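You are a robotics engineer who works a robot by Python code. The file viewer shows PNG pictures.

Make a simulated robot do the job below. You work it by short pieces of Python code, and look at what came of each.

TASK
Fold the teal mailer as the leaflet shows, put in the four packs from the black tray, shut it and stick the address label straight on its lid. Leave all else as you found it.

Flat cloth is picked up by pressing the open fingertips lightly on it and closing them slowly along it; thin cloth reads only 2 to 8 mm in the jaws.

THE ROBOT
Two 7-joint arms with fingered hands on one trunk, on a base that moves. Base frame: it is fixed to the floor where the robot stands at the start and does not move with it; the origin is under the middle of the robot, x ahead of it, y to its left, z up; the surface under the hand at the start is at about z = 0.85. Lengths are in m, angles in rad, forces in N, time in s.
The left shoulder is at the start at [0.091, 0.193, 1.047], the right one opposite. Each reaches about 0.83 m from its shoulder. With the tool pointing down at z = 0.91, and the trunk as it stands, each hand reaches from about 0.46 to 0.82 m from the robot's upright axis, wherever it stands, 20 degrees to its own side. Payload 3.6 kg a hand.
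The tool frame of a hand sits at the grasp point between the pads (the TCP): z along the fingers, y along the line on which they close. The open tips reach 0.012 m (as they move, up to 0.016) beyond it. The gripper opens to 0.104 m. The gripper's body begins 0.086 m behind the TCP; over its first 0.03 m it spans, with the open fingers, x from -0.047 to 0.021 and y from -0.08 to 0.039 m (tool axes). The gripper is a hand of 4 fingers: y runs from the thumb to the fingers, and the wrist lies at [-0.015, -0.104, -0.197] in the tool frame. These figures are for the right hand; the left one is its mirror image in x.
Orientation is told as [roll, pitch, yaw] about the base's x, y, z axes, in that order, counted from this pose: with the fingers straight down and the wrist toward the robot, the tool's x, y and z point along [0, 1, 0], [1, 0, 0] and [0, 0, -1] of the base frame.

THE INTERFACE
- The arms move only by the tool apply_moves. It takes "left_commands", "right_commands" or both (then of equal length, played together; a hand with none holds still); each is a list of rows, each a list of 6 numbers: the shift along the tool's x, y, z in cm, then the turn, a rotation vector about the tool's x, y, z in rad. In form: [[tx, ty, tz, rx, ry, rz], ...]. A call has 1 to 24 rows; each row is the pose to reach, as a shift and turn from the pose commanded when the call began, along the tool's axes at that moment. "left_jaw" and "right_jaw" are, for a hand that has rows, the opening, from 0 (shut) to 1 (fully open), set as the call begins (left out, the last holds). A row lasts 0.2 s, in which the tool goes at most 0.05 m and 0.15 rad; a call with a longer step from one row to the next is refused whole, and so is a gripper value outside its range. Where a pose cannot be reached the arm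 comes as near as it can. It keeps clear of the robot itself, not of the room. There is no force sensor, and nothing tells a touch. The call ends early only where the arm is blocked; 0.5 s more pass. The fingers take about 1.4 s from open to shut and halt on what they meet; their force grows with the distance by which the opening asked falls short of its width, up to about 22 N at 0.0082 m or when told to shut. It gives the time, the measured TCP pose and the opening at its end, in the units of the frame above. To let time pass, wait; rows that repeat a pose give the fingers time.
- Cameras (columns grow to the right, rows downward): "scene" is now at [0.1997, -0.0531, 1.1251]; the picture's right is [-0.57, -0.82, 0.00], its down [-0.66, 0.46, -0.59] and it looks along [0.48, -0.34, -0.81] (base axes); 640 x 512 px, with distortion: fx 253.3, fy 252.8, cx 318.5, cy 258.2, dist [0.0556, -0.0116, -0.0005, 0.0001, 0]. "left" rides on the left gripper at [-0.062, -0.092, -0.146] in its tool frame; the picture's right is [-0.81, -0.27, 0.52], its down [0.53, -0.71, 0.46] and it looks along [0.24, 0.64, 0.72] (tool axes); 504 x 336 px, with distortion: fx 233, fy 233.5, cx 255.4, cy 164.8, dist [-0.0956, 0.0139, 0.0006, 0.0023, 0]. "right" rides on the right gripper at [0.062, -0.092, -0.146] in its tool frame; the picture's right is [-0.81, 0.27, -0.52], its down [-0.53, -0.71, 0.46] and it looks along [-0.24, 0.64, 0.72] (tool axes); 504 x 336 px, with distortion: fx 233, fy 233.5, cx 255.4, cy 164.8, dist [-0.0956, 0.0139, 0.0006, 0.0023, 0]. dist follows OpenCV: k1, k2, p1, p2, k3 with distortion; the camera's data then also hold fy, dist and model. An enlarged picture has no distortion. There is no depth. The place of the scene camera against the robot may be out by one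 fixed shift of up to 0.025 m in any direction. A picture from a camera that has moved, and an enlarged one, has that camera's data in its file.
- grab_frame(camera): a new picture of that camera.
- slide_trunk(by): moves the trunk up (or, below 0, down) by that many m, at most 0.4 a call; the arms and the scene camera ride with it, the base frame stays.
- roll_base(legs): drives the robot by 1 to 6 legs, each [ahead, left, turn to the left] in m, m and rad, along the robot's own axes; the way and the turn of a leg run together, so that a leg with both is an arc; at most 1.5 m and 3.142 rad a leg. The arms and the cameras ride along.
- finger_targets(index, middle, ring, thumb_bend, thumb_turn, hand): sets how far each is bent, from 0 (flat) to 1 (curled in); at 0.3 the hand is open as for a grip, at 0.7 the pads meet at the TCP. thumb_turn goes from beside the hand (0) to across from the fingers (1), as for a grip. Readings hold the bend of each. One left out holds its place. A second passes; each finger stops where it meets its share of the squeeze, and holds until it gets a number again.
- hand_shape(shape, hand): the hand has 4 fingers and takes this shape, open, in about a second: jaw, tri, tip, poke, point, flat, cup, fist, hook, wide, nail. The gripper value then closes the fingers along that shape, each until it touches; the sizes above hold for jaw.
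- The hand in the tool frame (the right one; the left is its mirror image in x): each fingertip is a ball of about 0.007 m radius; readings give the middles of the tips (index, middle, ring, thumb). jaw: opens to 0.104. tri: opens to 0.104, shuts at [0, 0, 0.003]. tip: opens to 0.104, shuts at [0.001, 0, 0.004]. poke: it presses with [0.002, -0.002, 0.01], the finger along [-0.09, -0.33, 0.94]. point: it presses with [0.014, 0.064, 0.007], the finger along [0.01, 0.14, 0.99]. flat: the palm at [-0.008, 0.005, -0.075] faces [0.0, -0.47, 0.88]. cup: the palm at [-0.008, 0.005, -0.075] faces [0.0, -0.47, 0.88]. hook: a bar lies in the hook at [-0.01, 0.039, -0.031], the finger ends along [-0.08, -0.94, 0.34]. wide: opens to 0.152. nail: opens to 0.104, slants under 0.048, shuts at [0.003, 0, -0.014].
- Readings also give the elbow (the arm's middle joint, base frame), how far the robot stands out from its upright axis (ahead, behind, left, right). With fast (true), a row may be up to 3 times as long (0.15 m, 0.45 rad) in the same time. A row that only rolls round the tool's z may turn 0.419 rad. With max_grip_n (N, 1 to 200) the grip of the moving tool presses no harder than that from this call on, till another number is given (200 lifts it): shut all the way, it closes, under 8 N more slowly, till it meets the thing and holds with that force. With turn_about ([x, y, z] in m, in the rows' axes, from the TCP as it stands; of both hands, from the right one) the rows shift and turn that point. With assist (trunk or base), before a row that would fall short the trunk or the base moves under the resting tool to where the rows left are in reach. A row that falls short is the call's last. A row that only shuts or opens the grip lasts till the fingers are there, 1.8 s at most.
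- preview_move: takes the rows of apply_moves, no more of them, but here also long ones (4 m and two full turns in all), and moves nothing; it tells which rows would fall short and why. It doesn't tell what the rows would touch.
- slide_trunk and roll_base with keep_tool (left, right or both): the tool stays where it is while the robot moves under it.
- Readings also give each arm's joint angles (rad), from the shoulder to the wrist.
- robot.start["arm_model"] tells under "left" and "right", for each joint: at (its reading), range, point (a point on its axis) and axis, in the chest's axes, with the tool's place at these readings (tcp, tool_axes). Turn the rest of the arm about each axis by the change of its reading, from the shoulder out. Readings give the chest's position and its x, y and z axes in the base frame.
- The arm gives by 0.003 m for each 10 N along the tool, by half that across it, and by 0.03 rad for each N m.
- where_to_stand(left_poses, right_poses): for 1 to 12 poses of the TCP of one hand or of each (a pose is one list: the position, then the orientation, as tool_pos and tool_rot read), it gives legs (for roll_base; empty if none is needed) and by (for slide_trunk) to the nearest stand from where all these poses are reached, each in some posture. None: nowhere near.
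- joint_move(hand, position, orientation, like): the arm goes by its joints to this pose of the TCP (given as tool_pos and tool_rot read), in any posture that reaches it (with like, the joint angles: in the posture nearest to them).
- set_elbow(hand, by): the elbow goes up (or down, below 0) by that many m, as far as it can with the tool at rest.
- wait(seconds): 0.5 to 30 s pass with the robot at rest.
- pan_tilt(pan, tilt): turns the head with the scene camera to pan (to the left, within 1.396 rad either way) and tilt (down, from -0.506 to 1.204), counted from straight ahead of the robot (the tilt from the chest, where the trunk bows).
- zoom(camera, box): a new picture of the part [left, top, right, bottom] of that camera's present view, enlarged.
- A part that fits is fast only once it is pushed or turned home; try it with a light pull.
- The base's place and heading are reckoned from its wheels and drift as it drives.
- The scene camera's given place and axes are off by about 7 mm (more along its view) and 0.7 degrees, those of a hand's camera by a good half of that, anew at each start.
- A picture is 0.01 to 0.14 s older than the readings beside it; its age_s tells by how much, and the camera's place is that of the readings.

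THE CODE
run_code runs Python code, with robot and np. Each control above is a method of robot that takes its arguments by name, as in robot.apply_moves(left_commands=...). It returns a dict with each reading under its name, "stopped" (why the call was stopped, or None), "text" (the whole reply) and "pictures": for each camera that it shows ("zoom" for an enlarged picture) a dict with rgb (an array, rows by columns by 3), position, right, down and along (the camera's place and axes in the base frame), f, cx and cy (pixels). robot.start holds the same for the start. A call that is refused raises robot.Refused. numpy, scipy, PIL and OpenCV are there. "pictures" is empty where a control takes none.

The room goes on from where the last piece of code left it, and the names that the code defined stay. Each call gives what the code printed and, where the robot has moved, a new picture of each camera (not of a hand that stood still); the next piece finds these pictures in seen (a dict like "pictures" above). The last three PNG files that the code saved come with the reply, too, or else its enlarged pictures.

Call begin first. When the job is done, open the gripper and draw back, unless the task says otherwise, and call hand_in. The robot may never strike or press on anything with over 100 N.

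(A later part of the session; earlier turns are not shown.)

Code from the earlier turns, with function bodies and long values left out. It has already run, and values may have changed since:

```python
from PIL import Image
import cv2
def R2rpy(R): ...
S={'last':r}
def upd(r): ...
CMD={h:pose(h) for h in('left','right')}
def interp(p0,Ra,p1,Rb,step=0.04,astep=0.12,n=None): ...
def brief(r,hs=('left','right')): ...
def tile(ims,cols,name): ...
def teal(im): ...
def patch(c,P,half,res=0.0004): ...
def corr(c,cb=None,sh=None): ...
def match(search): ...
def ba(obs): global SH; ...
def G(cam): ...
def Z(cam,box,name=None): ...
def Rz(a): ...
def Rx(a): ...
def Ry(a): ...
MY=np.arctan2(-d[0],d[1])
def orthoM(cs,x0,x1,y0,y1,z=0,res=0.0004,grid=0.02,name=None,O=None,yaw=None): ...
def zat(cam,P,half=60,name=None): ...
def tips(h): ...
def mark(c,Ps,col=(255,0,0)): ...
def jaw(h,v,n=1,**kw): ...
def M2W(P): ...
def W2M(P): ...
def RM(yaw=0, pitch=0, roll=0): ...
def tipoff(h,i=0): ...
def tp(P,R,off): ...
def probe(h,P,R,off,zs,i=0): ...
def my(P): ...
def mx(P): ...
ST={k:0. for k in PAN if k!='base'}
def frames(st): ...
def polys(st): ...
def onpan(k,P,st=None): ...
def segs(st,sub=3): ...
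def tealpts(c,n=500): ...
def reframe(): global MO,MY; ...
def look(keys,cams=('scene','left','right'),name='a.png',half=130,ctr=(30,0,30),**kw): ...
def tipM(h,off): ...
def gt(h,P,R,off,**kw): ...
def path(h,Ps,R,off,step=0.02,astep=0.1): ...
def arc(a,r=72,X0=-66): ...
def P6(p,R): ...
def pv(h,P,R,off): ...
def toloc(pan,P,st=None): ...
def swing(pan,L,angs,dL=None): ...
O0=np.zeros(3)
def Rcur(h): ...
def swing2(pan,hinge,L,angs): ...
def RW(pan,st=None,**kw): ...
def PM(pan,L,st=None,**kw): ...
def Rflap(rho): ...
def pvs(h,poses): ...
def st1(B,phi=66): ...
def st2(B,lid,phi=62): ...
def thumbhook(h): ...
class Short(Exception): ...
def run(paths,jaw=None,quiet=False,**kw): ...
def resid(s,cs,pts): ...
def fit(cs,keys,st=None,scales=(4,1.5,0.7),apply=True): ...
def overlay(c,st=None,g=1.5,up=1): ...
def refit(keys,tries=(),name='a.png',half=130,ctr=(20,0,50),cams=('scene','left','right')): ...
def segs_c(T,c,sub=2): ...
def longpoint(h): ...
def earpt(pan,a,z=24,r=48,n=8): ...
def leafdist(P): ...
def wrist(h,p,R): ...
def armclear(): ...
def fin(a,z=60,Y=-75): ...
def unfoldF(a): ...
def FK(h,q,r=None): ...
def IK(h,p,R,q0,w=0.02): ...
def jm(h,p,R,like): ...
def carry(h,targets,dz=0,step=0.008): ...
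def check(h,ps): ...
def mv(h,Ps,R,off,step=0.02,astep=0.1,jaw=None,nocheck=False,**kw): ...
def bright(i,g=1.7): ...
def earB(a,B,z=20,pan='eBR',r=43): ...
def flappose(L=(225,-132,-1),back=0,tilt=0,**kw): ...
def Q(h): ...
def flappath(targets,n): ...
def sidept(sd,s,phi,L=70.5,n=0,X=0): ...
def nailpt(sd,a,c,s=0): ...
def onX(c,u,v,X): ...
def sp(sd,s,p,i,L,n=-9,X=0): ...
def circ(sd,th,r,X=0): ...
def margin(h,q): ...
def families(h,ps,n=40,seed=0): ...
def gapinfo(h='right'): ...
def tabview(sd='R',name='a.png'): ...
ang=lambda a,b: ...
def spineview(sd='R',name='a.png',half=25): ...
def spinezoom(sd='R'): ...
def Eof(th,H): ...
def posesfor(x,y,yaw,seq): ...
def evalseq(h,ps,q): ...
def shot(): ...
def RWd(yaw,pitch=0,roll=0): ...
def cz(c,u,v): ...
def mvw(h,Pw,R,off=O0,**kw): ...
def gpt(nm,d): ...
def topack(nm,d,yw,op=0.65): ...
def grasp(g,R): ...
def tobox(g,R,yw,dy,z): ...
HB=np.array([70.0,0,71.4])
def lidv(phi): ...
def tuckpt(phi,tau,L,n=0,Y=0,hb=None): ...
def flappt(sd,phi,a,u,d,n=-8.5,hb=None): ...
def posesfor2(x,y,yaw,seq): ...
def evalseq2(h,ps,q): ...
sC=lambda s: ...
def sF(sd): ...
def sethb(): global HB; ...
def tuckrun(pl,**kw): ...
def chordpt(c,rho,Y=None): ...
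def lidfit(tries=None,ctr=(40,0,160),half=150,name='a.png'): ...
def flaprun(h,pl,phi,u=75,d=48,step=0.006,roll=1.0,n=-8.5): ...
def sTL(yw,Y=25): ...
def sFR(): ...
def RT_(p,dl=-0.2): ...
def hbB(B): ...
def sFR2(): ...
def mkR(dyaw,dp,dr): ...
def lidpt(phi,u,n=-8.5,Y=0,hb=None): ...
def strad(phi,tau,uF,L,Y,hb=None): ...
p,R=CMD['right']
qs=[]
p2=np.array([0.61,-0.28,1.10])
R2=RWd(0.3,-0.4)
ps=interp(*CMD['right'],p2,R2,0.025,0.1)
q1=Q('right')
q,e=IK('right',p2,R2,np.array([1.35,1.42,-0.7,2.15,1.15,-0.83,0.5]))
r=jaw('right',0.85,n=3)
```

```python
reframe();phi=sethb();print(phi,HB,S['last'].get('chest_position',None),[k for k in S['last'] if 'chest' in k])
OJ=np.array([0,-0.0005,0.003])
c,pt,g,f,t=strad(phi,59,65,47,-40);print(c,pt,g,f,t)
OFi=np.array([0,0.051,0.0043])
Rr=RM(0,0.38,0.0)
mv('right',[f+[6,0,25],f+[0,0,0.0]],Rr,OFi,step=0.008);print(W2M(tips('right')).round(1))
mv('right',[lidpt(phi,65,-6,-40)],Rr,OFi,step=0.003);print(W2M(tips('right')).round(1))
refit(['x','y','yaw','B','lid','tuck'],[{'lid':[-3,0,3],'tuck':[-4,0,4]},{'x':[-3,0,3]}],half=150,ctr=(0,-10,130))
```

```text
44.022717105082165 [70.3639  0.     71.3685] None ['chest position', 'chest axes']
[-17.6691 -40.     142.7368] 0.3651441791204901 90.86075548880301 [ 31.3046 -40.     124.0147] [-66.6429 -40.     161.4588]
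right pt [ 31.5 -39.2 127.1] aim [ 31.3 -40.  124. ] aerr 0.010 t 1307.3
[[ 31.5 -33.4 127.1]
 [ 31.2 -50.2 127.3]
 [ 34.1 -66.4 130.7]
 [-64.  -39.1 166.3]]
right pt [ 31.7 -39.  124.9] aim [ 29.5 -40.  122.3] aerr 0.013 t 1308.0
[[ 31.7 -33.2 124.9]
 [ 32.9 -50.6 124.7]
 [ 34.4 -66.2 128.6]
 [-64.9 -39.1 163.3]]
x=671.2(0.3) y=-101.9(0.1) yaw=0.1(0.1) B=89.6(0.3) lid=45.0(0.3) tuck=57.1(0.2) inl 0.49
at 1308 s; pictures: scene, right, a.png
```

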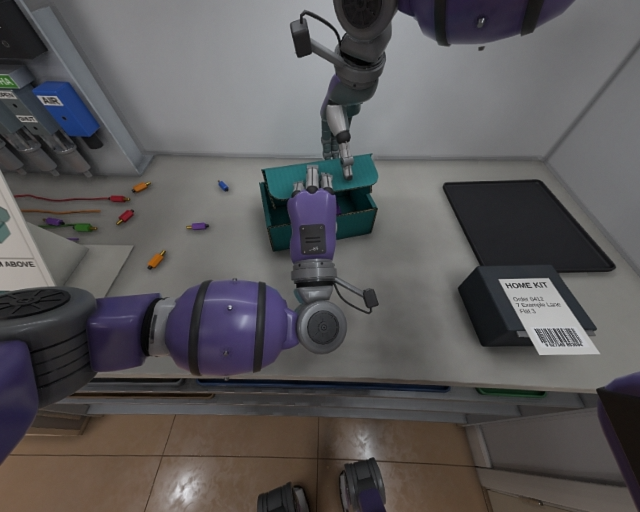

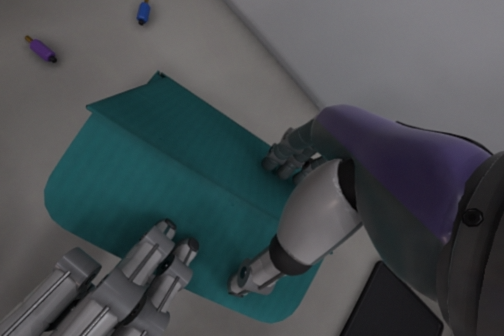

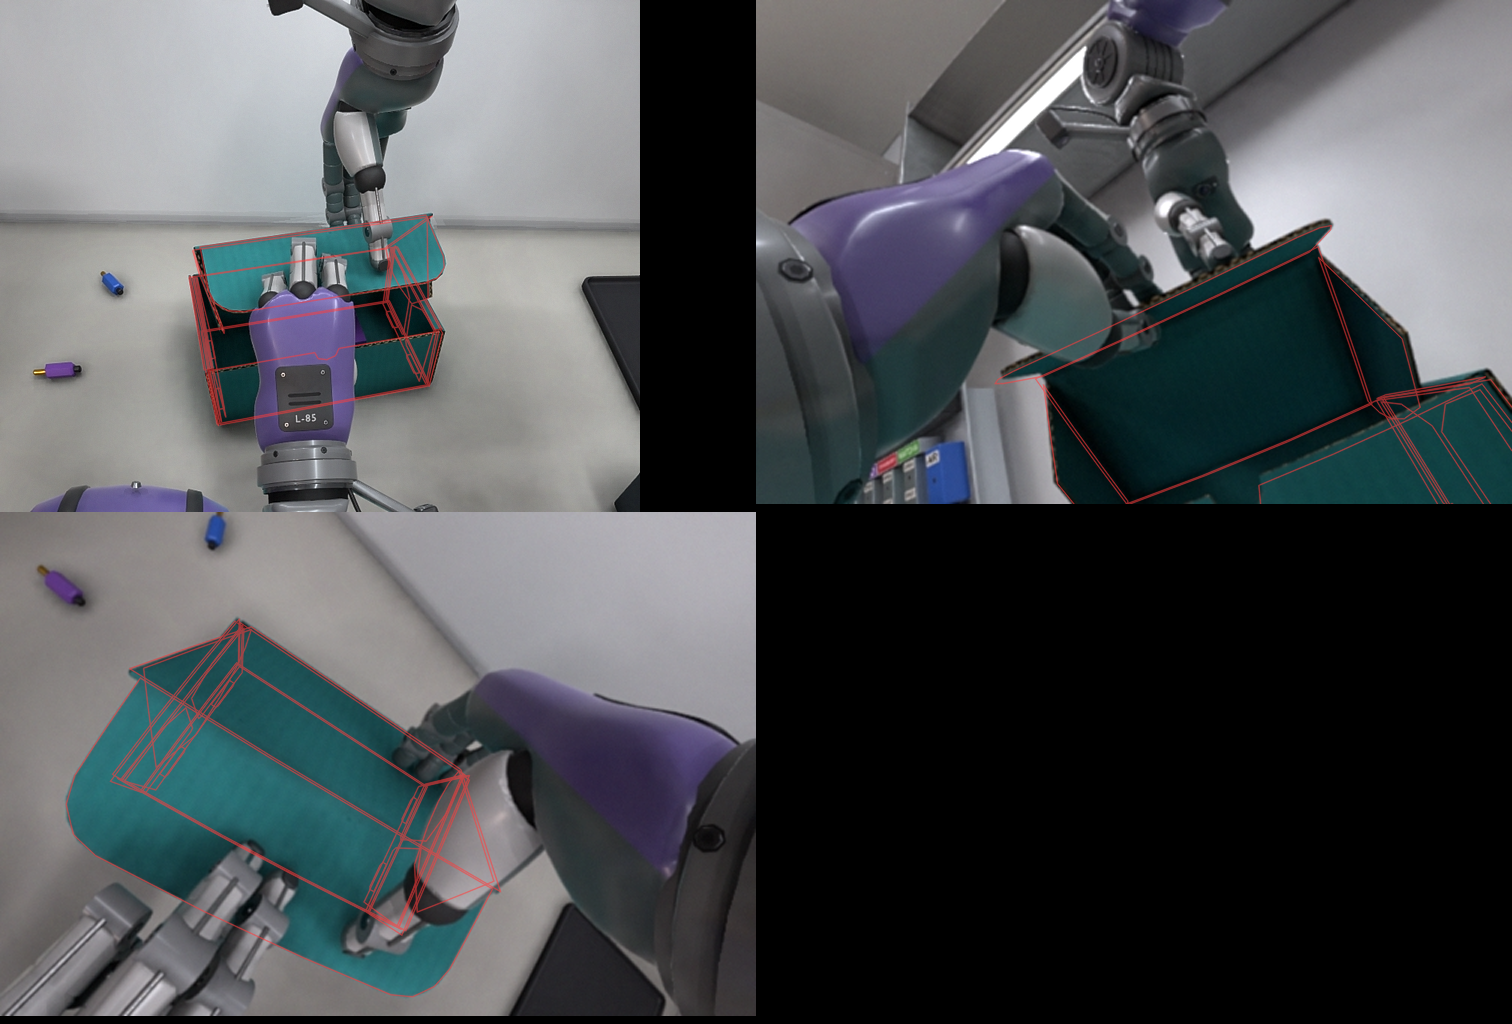

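```python
reframe();sethb()
jaw('left',0.15,n=2,max_grip_n=200);jaw('left',0.42,n=3)
p,R=CMD['left'];ps=interp(p,R,p-R[:,2]*0.05,R,0.012);check('left',ps);run({'left':ps});armclear()
print(W2M(tips('right')).round(1))
ST.update(tuck=70)
refit(['x','y','yaw','B','lid','tuck'],[{'lid':[-6,-3,0,3],'tuck':[-8,-4,0,4,8],'x':[-9,-6,-3,0,3]}],half=150,ctr=(0,-10,130))
```

```text
left at [-114.8   20.8  166.2]
left forearm axis to leaflet 0.179 wrist [ 0.35  -0.032  0.946] elbow [0.3965 0.2462 0.9955] | right elbow [0.4155, -0.3418, 1.2726]
[[ 27.8 -32.4 122.9]
 [ 27.  -48.9 123.7]
 [ 30.6 -65.4 126.5]
 [-66.7 -38.9 162.7]]
x=671.5(0.2) y=-101.1(0.1) yaw=0.1(0.1) B=91.9(0.2) lid=44.4(0.3) tuck=65.9(0.2) inl 0.49
at 1312 s; pictures: scene, left, a.png
```

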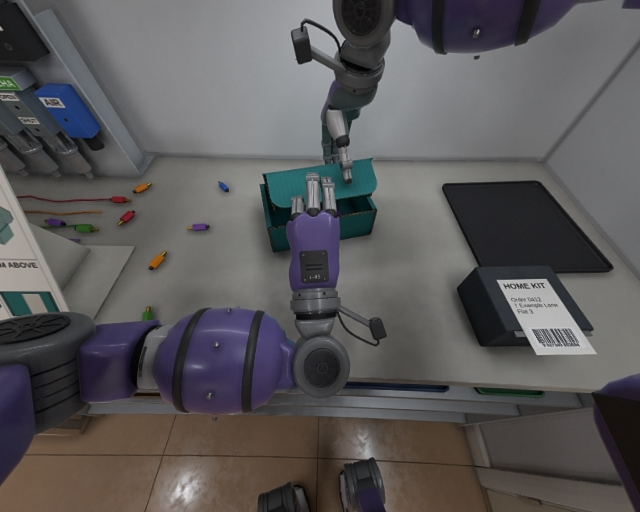

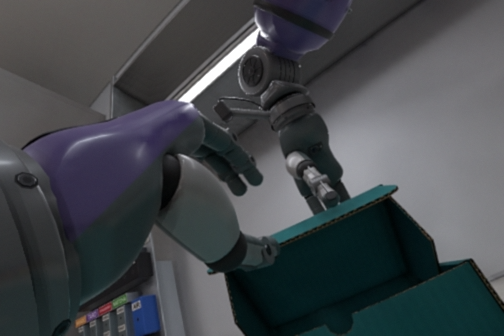

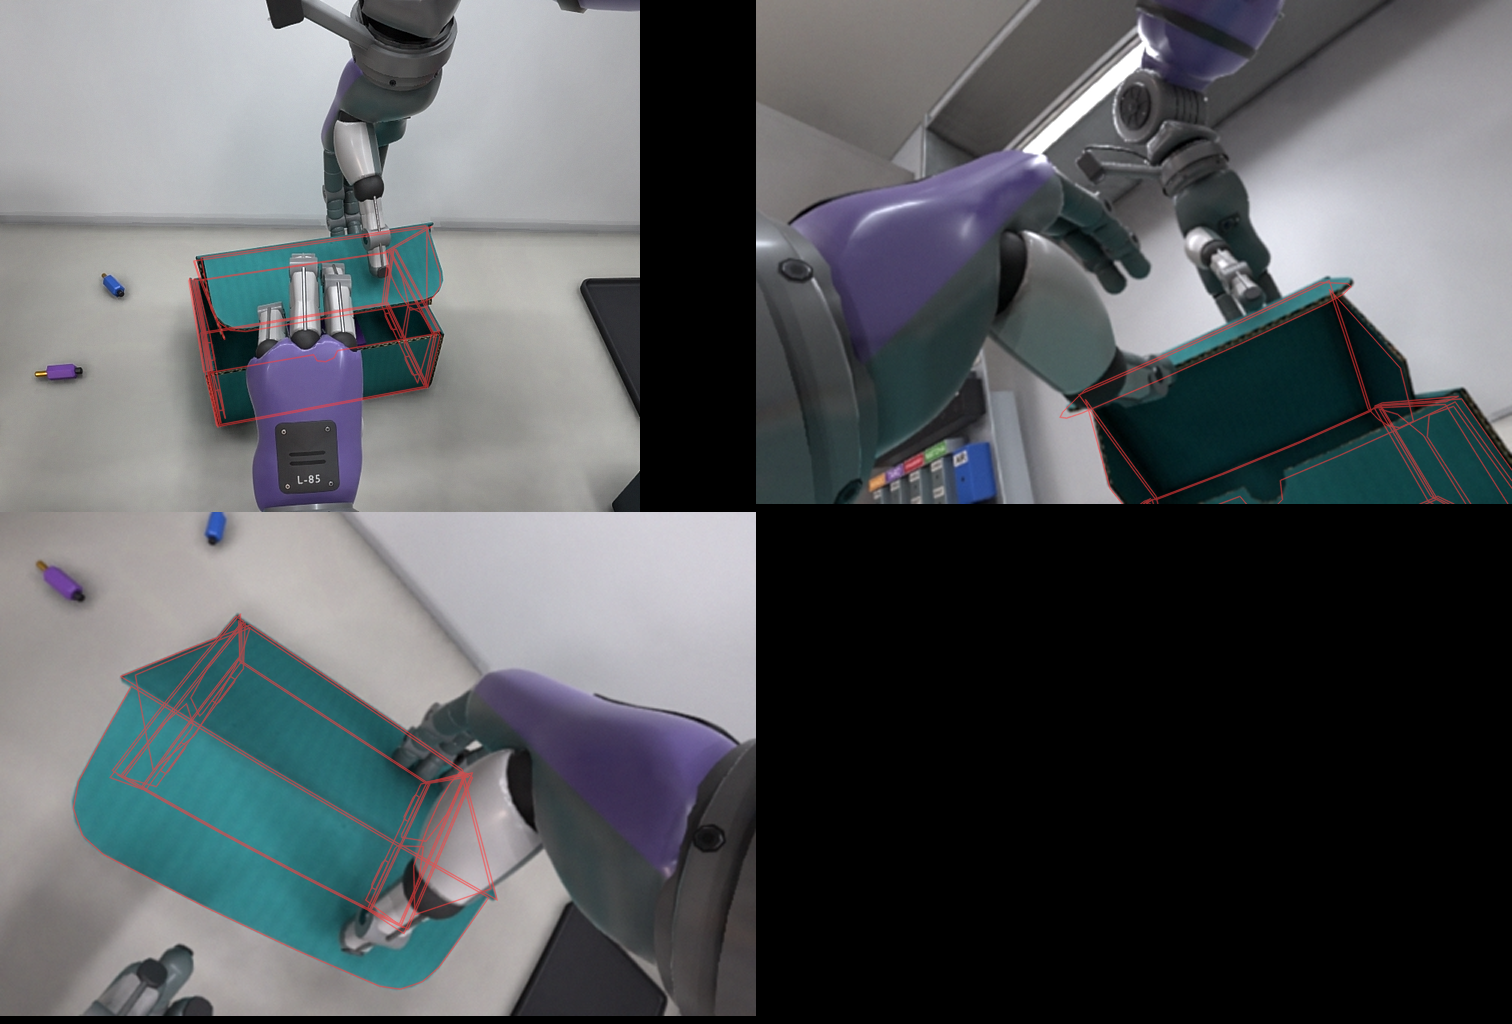

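```python
reframe();sethb()
camL=np.array([-0.062,-0.092,-0.146]);ax=np.array([[-0.81,-0.27,0.52],[0.53,-0.71,0.46],[0.24,0.64,0.72]])
res=[]
for yw in np.arange(-1.3,0.01,0.2):
  for pt in [-0.7,-0.4,-0.1,0.2]:
    for rl in [-0.9,-0.6,-0.3,0]:
      for C in [(-64,230,200),(-64,260,230),(-64,200,240),(-64,220,300),(-75,180,300)]:
        R=RM(yw,pt,rl);p=M2W(C)-R@camL;P=W2M(p)
        if P[2]<110 or P[1]<150: continue
        v=ax@(R.T@(M2W([-62,0,75])-M2W(C)));u_,v_=255+233*v[0]/v[2],165+233*v[1]/v[2]
        if not(300<u_<450 and 70<v_<280 and v[2]>0): continue
        q,e=IK('left',p,R,Q('left'));w=wrist('left',p,R);el=FK('left',q)[2][3];d=leafdist(w+np.linspace(0,1,11)[:,None]*(el-w)).min()
        if e<0.003 and d>0.11 and margin('left',q)>0.15: res.append((round(yw,1),pt,rl,C,P.round(0),int(u_),int(v_),round(d,3),round(margin('left',q),2)))
for r_ in res[:40]: print(r_)
```

```text
(np.float64(-1.1), -0.1, 0, (-64, 220, 300), array([ 39., 154., 164.]), 396, 109, np.float64(0.116), np.float64(0.47))
(np.float64(-1.1), 0.2, 0, (-75, 180, 300), array([  8., 154., 139.]), 346, 73, np.float64(0.148), np.float64(0.28))
(np.float64(-0.7), 0.2, -0.3, (-75, 180, 300), array([-20., 154., 127.]), 369, 118, np.float64(0.128), np.float64(0.27))
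(np.float64(-0.5), 0.2, -0.3, (-75, 180, 300), array([-16., 166., 127.]), 405, 129, np.float64(0.125), np.float64(0.33))
(np.float64(-0.3), 0.2, -0.3, (-75, 180, 300), array([-14., 178., 127.]), 441, 148, np.float64(0.127), np.float64(0.37))
at 1312 s; pictures: none, as the robot has not moved
```

```python
print(tipM('left',O0))
mv('left',[[-140,70,190],[-90,175,190],[-16,172,132]],[RM(-0.2,-1.0,-0.1),RM(-0.4,-0.4,-0.2),RM(-0.5,0.2,-0.3)],O0,step=0.025,astep=0.1);armclear()
refit(['x','y','yaw','B','lid','tuck','F'],[{'lid':[-3,0,3],'tuck':[-4,0,4],'x':[-3,0,3]}],half=130,ctr=(0,-10,110));print(W2M(tips('right')).round(1))
```

```text
[-115.3048   19.4568  164.7083]
Traceback (most recent call last):
  File "code290", line 2, in <module>
    mv('left',[[-140,70,190],[-90,175,190],[-16,172,132]],[RM(-0.2,-1.0,-0.1),RM(-0.4,-0.4,-0.2),RM(-0.5,0.2,-0.3)],O0,step=0.025,astep=0.1);armclear()
    ~~^^^^^^^^^^^^^^^^^^^^^^^^^^^^^^^^^^^^^^^^^^^^^^^^^^^^^^^^^^^^^^^^^^^^^^^^^^^^^^^^^^^^^^^^^^^^^^^^^^^^^^^^^^^^^^^^^^^^^^^^^^^^^^^^^^^^^^
  File "code75", line 8, in mv
    if len(ps)>1 and not nocheck: check(h,ps)
                                  ~~~~~^^^^^^
  File "code75", line 5, in check
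    if not t.startswith('every'): raise Short('preview %d rows: '%len(idx)+t)
                                  ^^^^^^^^^^^^^^^^^^^^^^^^^^^^^^^^^^^^^^^^^^^
Short: preview 19 rows: left hand would fall short: row 7, 8, 9 (row 7: joint 4 at its end (1 is at the shoulder); short by 0.009 m and 0.052 rad; another posture of the arm reaches the last pose; with assist the robot looks for a place from which the rows are in reach)
at 1312 s; pictures: scene
```

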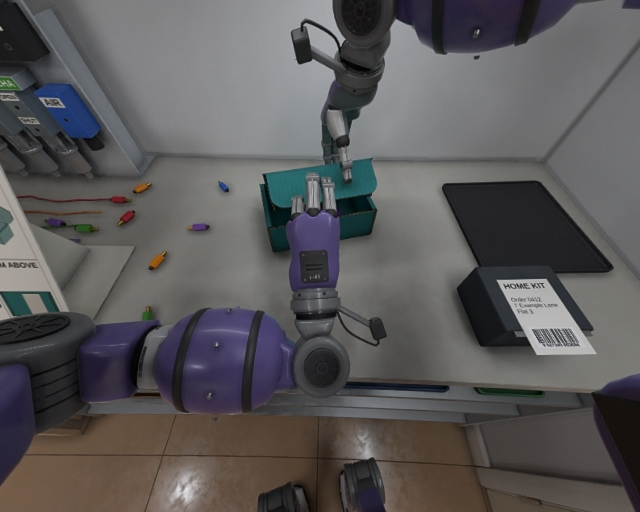

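```python
mv('left',[[-118,145,160],[-55,185,155],[-16,172,132]],[RM(-0.2,-1.2,-0.1),RM(-0.4,-0.45,-0.2),RM(-0.5,0.2,-0.3)],O0,step=0.025,astep=0.1);armclear()
refit(['x','y','yaw','B','lid','tuck','F'],[{'lid':[-3,0,3],'tuck':[-4,0,4],'x':[-3,0,3]}],half=130,ctr=(0,-10,110));print(W2M(tips('right')).round(1))
```

```text
left pt [-16.5 172.4 132.5] aim [-16 172 132] aerr 0.010 t 1317.3
left forearm axis to leaflet 0.135 wrist [0.633 0.167 1.183] elbow [0.4194 0.3486 1.2561] | right elbow [0.4155, -0.3418, 1.2726]
x=669.1(0.3) y=-101.4(0.1) yaw=-0.7(0.1) B=92.4(0.2) lid=41.0(0.3) tuck=67.1(0.2) F=90.9(0.3) inl 0.62
[[ 27.7 -33.2 122.7]
 [ 28.1 -50.9 122.4]
 [ 30.5 -66.2 126.3]
 [-66.8 -39.7 162.5]]
at 1317 s; pictures: scene, left, a.png
```

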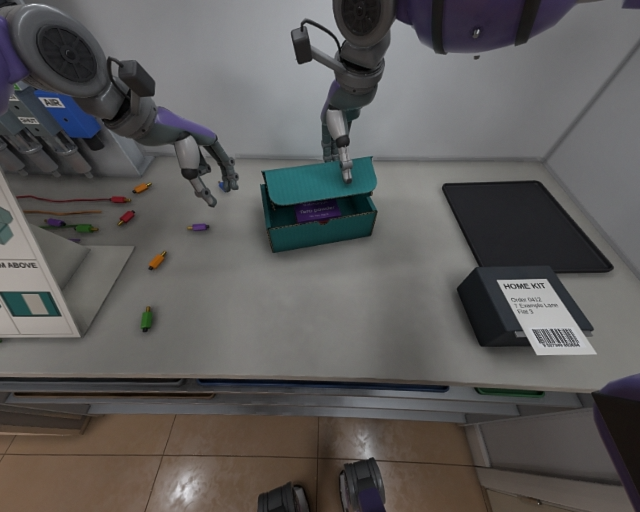

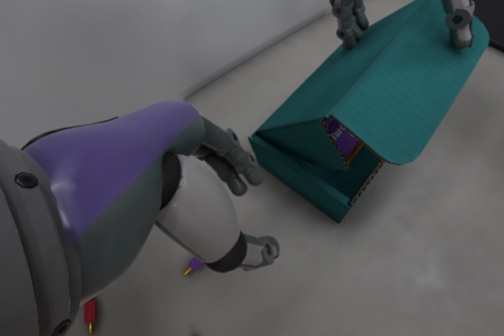

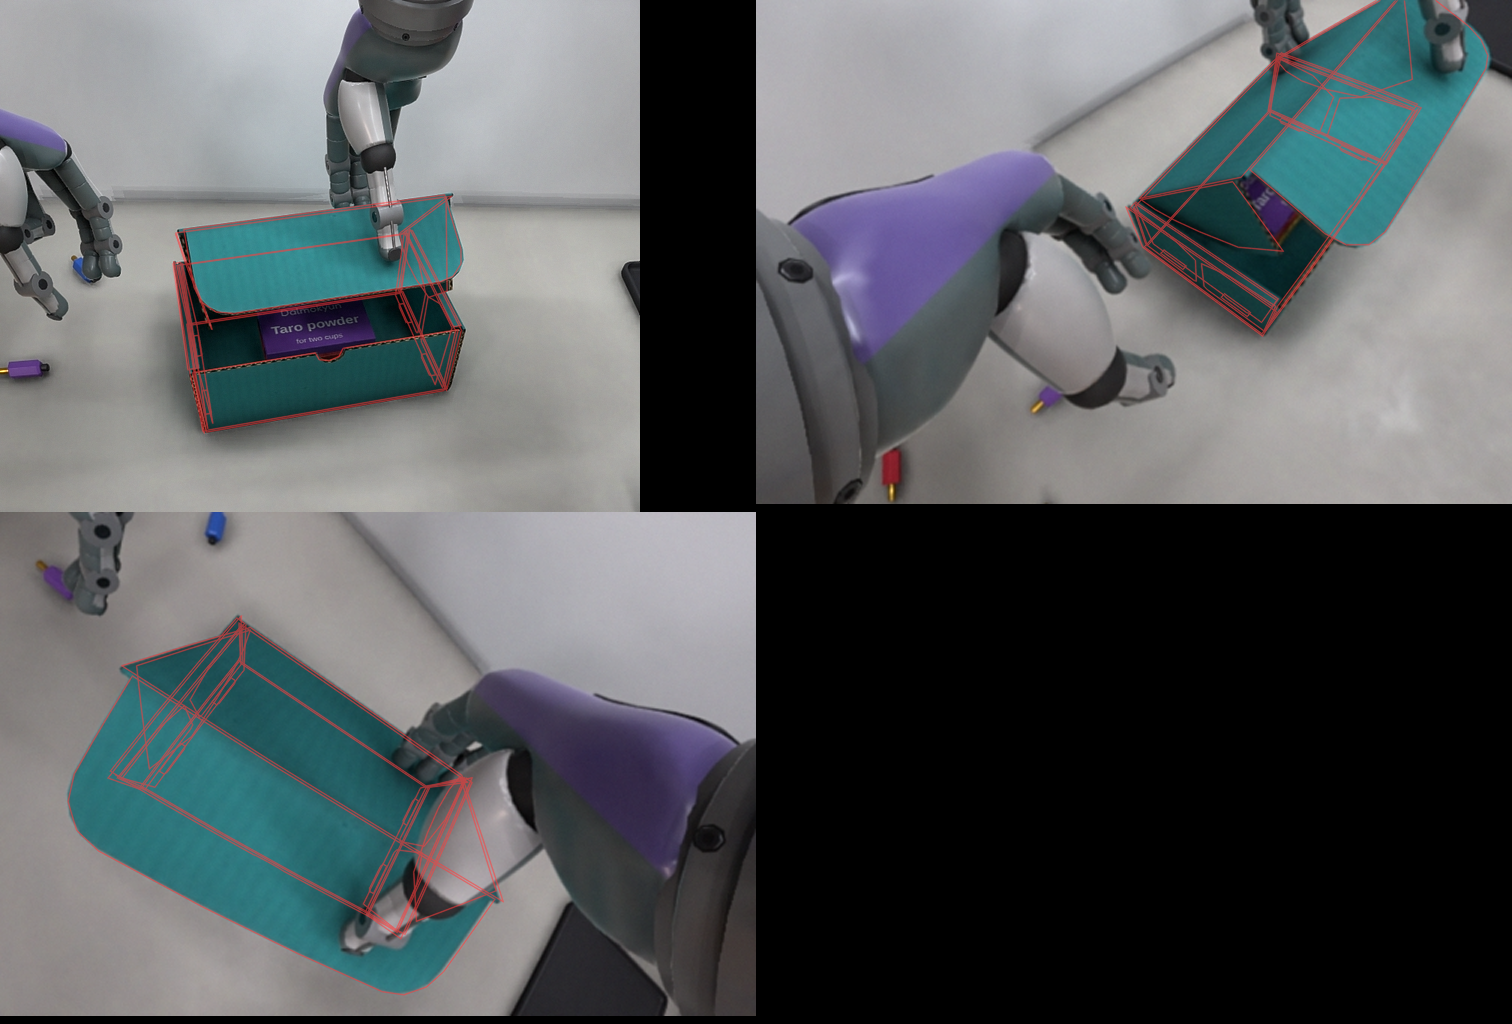

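```python
ST.update(x=670,yaw=-0.3,B=92,lid=43,F=91.5);reframe();phi=sethb()
f0=tipM('right',OFi);e,m=lidv(phi);UF=(f0-HB)@e;NF=(f0-HB)@m;YF=f0[1];print(f0,UF,NF)
yawR=R2rpy(CMD['right'][1])[2]-MY;print(yawR)
def spose(phi,tau,L,hb,dg=0,dx=0):
    f=lidpt(phi,UF,NF,YF,hb)+[dx,0,0];t=tuckpt(phi,tau,L,-9.5,YF,hb)+[dx,0,0];d=f-t
    pt=-np.arctan2(d[2],d[0])-0.02;g=np.linalg.norm(d)-14.7-dg
    R=RM(yawR*0.5,pt);off=np.array([0,(g/2+6.8)/1000,0.0043])
    return M2W(f)-R@off,R,g/104,pt
def sstep(phi,tau,L=46,hb=None,dg=0,dx=0,n=2,setjaw=True):
    p,R,v,pt=spose(phi,tau,L,HB if hb is None else hb,dg,dx)
    ps=interp(*CMD['right'],p,R,n=n)
    r=run({'right':ps},jaw=min(v,1.0) if setjaw else None,quiet=True);T=W2M(tips('right'))
    print('phi',phi,'tau',tau,'v %.3f pitch %.2f gap %.1f'%(v,pt,r['right_finger_gap']*1000),'idx',T[0].round(1),'th',T[3].round(1),r['stopped'])
sstep(45.5,67,n=4)
sstep(47,76,dg=1,n=3)
sstep(49,85,dg=2,dx=0.5,n=3)
ST.update(lid=47,tuck=83)
refit(['x','y','yaw','B','lid','tuck'],[{'lid':[-3,0,3],'tuck':[-8,-4,0,4],'x':[-3,0,3]}],half=130,ctr=(0,-10,110))
```

```text
[ 27.5295 -39.9776 122.2774] 61.34988402332806 -10.522642535921083
0.01124215694629718
phi 45.5 tau 67 v 0.877 pitch 0.27 gap 91.3 idx [ 27.8 -31.8 121.8] th [-74.6 -37.6 151.4] None
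phi 47 tau 76 v 0.832 pitch 0.19 gap 85.1 idx [ 26.6 -33.7 122.3] th [-69.  -40.6 140.5] None
phi 49 tau 85 v 0.781 pitch 0.09 gap 78.1 idx [ 23.4 -33.3 120.4] th [-70.  -39.8 130.1] None
x=669.3(0.1) y=-101.8(0.1) yaw=-0.7(0.1) B=91.9(0.1) lid=46.4(0.2) tuck=89.5(0.2) inl 0.69
at 1321 s; pictures: scene, right, a.png
```

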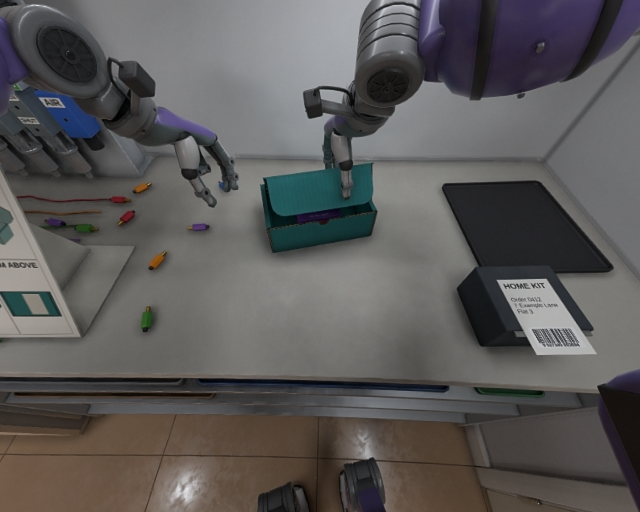

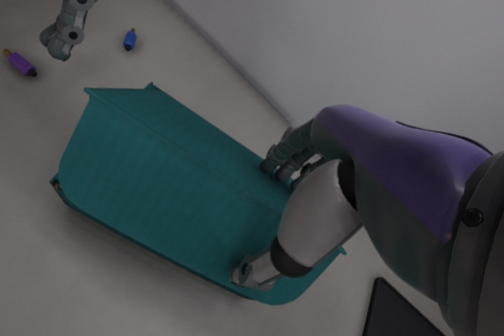

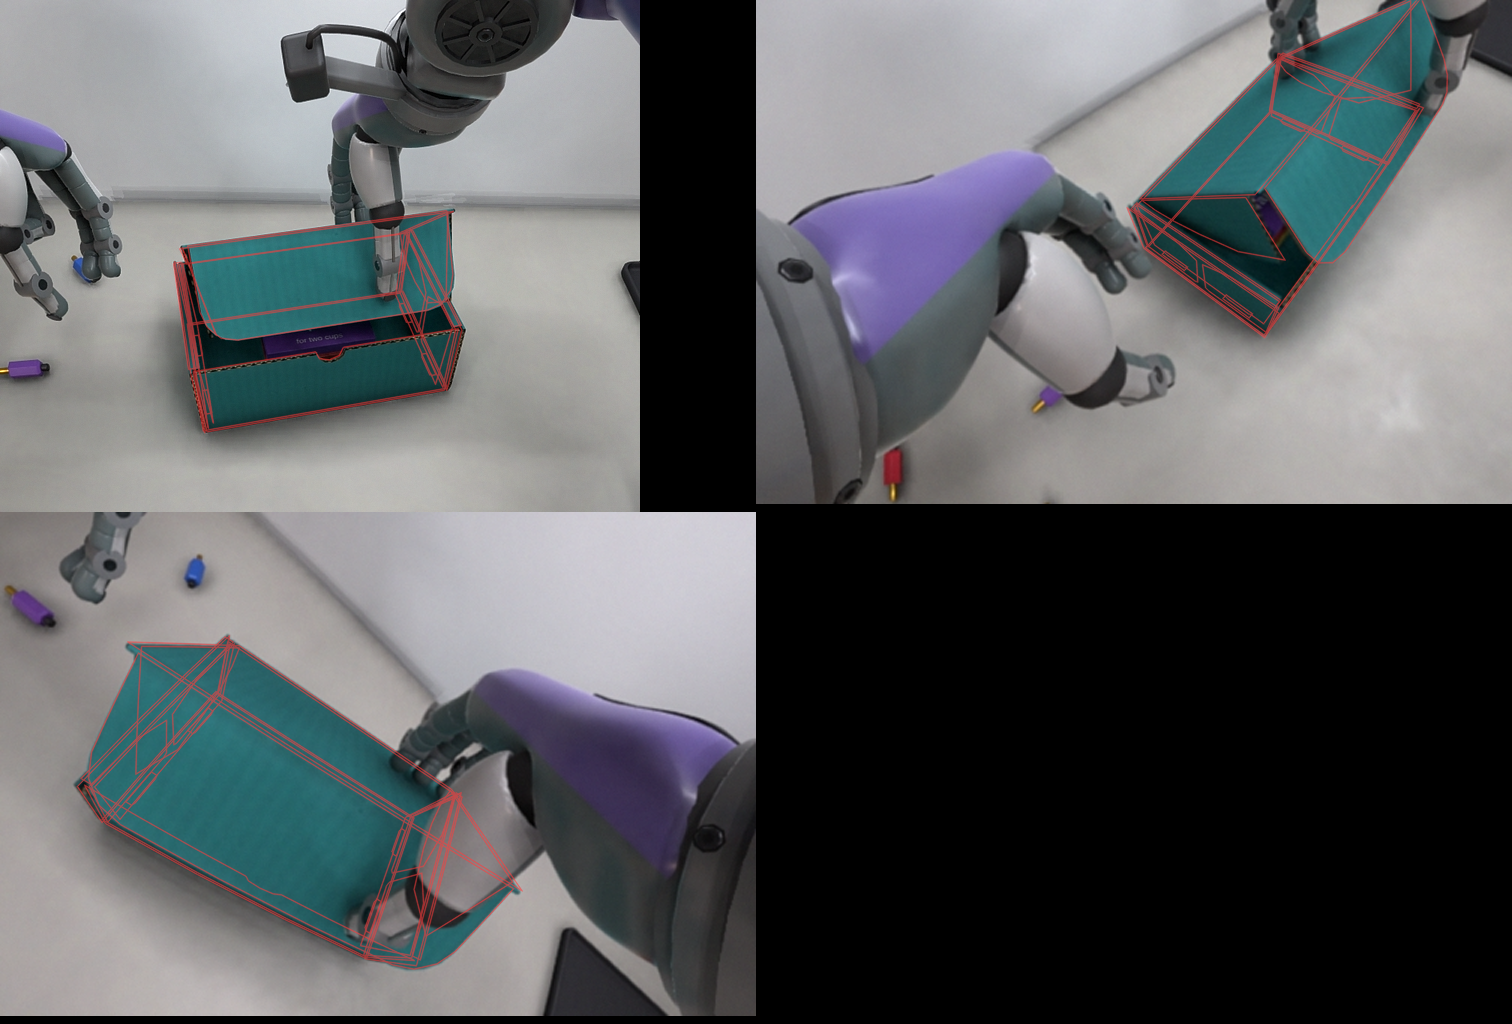

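```python
sstep(52,92,dg=2,dx=2,n=3)
sstep(55,99,dg=2,dx=3.5,n=3)
ST.update(lid=53,tuck=102)
refit(['x','y','yaw','B','lid','tuck','F'],[{'lid':[-3,0,3],'tuck':[-8,-4,0,4],'x':[-3,0,3]}],half=130,ctr=(0,-10,90))
def tipinfo():
    ph=ST['B']+ST['lid']-90;t=tuckpt(ph,ST['tuck'],66.5,-1,0,hbB(ST['B']));Fx=-66-72.5*np.cos(np.radians(ST['F']))+1
    print('phi %.1f tau %.1f tip'%(ph,ST['tuck']),t.round(1),'front inner top X %.1f'%Fx)
tipinfo()
c=zat('left',M2W([-60,80,80]),45);Image.fromarray(cv2.resize(bright(c,2.6),None,fx=1.6,fy=1.6)).save('b.png')
```

```text
phi 52 tau 92 v 0.744 pitch -0.00 gap 72.9 idx [ 21.5 -31.5 118.5] th [-65.8 -39.1 119.8] None
phi 55 tau 99 v 0.705 pitch -0.10 gap 75.9 idx [ 21.3 -32.7 117.1] th [-67.7 -40.9 109.3] None
x=672.7(0.1) y=-102.6(0.1) yaw=0.1(0.0) B=91.5(0.2) lid=53.8(0.2) tuck=97.1(0.2) F=91.6(0.2) inl 0.70
phi 55.3 tau 97.1 tip [-73.2   0.   86.2] front inner top X -62.9
at 1323 s; pictures: scene, right, a.png, b.png
```

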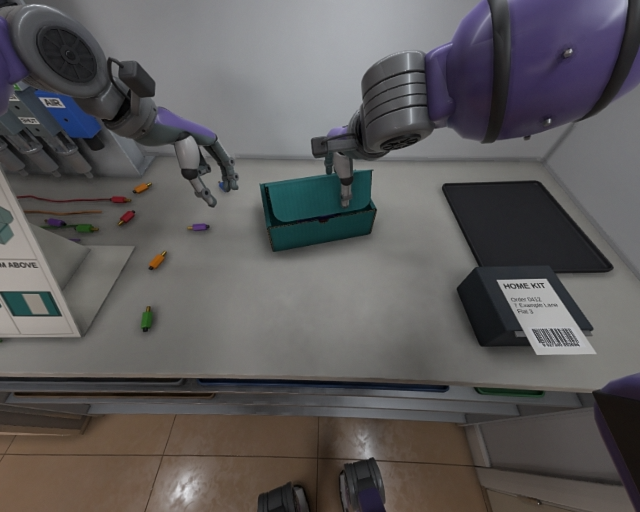

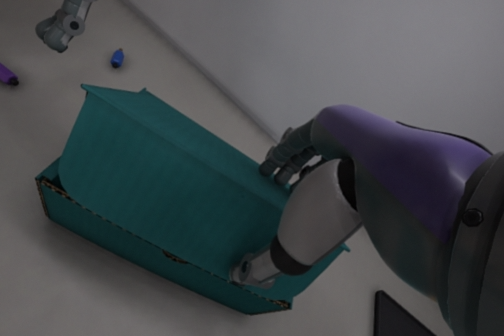

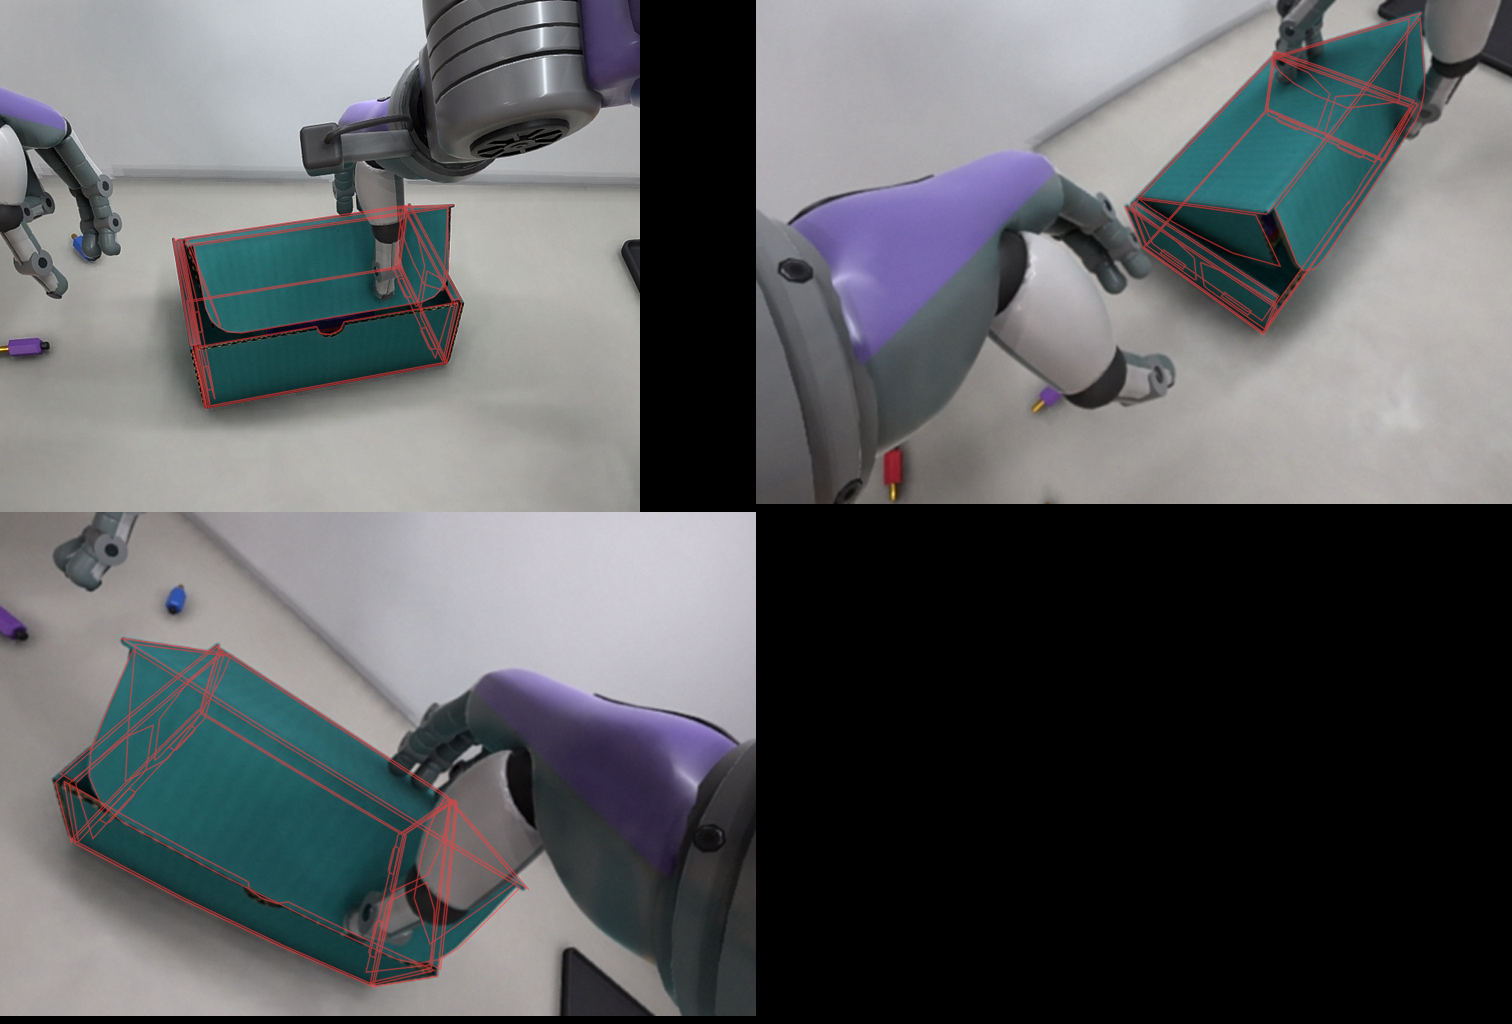

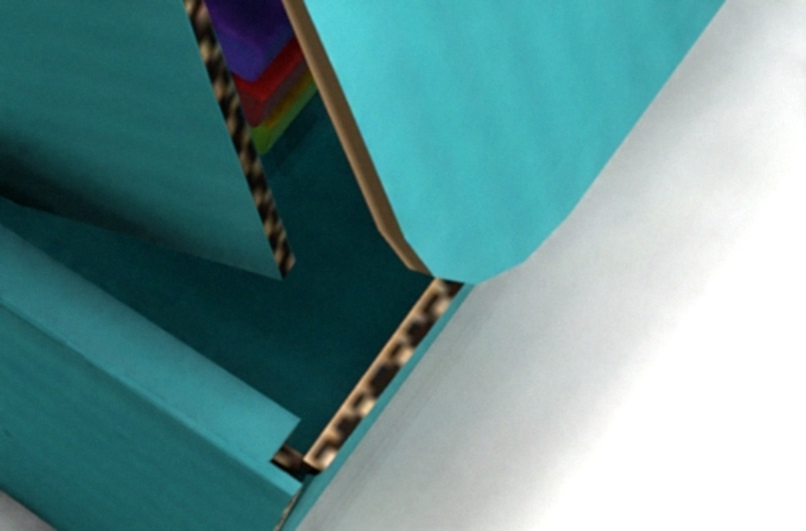

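```python
r=S['last'];print(r['right_fingertips'],[ (k,r[k]) for k in r if 'bend' in k and k.startswith('right')])
sstep(55,104,dg=2.5,dx=3.5,n=3);print(S['last']['right_fingertips'])
ST.update(tuck=102)
refit(['x','y','yaw','B','lid','tuck','F'],[{'lid':[-3,0,3],'tuck':[-8,-4,0,4],'x':[-3,0,3]}],half=130,ctr=(0,-10,90));tipinfo()
```

```text
[[0.0065, 0.0433, 0.0044], [-0.0116, 0.0442, 0.0036], [-0.027, 0.0401, -0.0004], [-0.0005, -0.0462, 0.0031]] [('right_bend', [0.42, 0.42, 0.45, 0.39, 0.99])]
phi 55 tau 104 v 0.671 pitch -0.13 gap 66.7 idx [ 20.3 -33.6 116. ] th [-60.4 -40.5 106. ] None
[[0.0061, 0.0397, 0.0037], [-0.0109, 0.041, 0.0035], [-0.0276, 0.0355, 0.0001], [0.0001, -0.0417, 0.0025]]
x=673.2(0.1) y=-102.3(0.1) yaw=0.1(0.0) B=91.1(0.1) lid=54.2(0.2) tuck=104.5(0.2) F=88.1(0.1) inl 0.73
phi 55.3 tau 104.5 tip [-65.    0.   82.5] front inner top X -67.4
at 1324 s; pictures: scene, right, a.png
```

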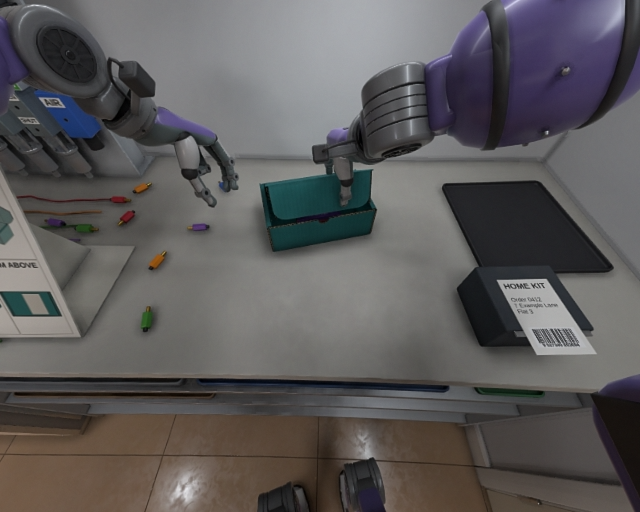

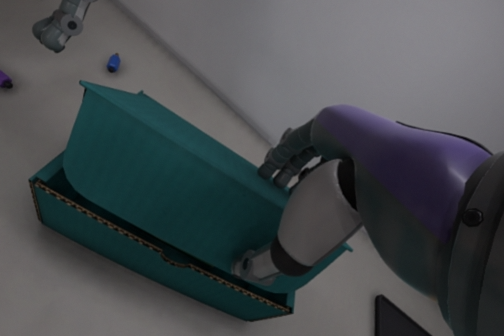

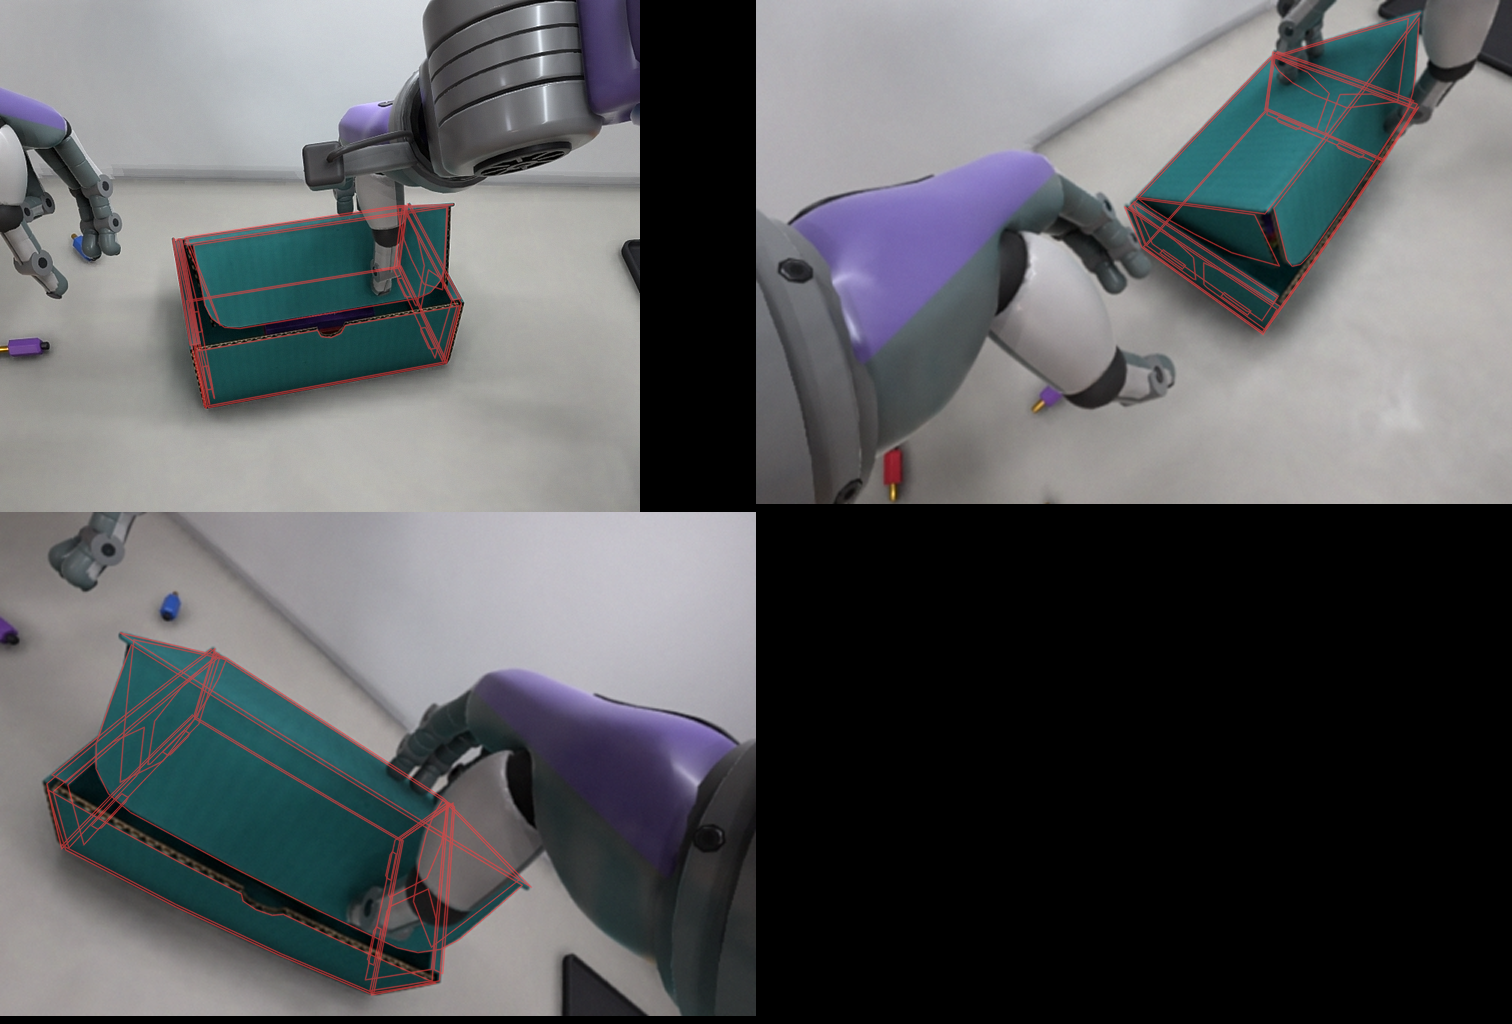

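```python
sstep(58,104,dg=2.5,dx=3.5,n=3,setjaw=False)
ST.update(lid=57,F=90)
refit(['x','y','yaw','B','lid','tuck'],half=130,ctr=(0,-10,90),name=None);tipinfo()
c=zat('left',M2W([-60,70,76]),35);c2=zat('right',M2W([-60,55,76]),45);c3=zat('scene',M2W([-60,-70,76]),22);c4=zat('scene',M2W([-60,70,76]),22)
tile([cv2.resize(bright(c,2.6),None,fx=1.27,fy=1.27),cv2.resize(bright(c2,2.6),None,fx=1.27,fy=1.27),bright(c4,2),bright(c3,2)],2,'b.png')
```

```text
phi 58 tau 104 v 0.671 pitch -0.18 gap 67.5 idx [ 18.8 -33.2 114.7] th [-63.9 -40.2 100.7] None
x=672.8(0.1) y=-102.5(0.1) yaw=0.1(0.0) B=91.0(0.1) lid=57.1(0.2) tuck=102.7(0.2) inl 0.73
phi 58.1 tau 102.7 tip [-67.2   0.   76.9] front inner top X -65.0
at 1325 s; pictures: scene, right, b.png
```

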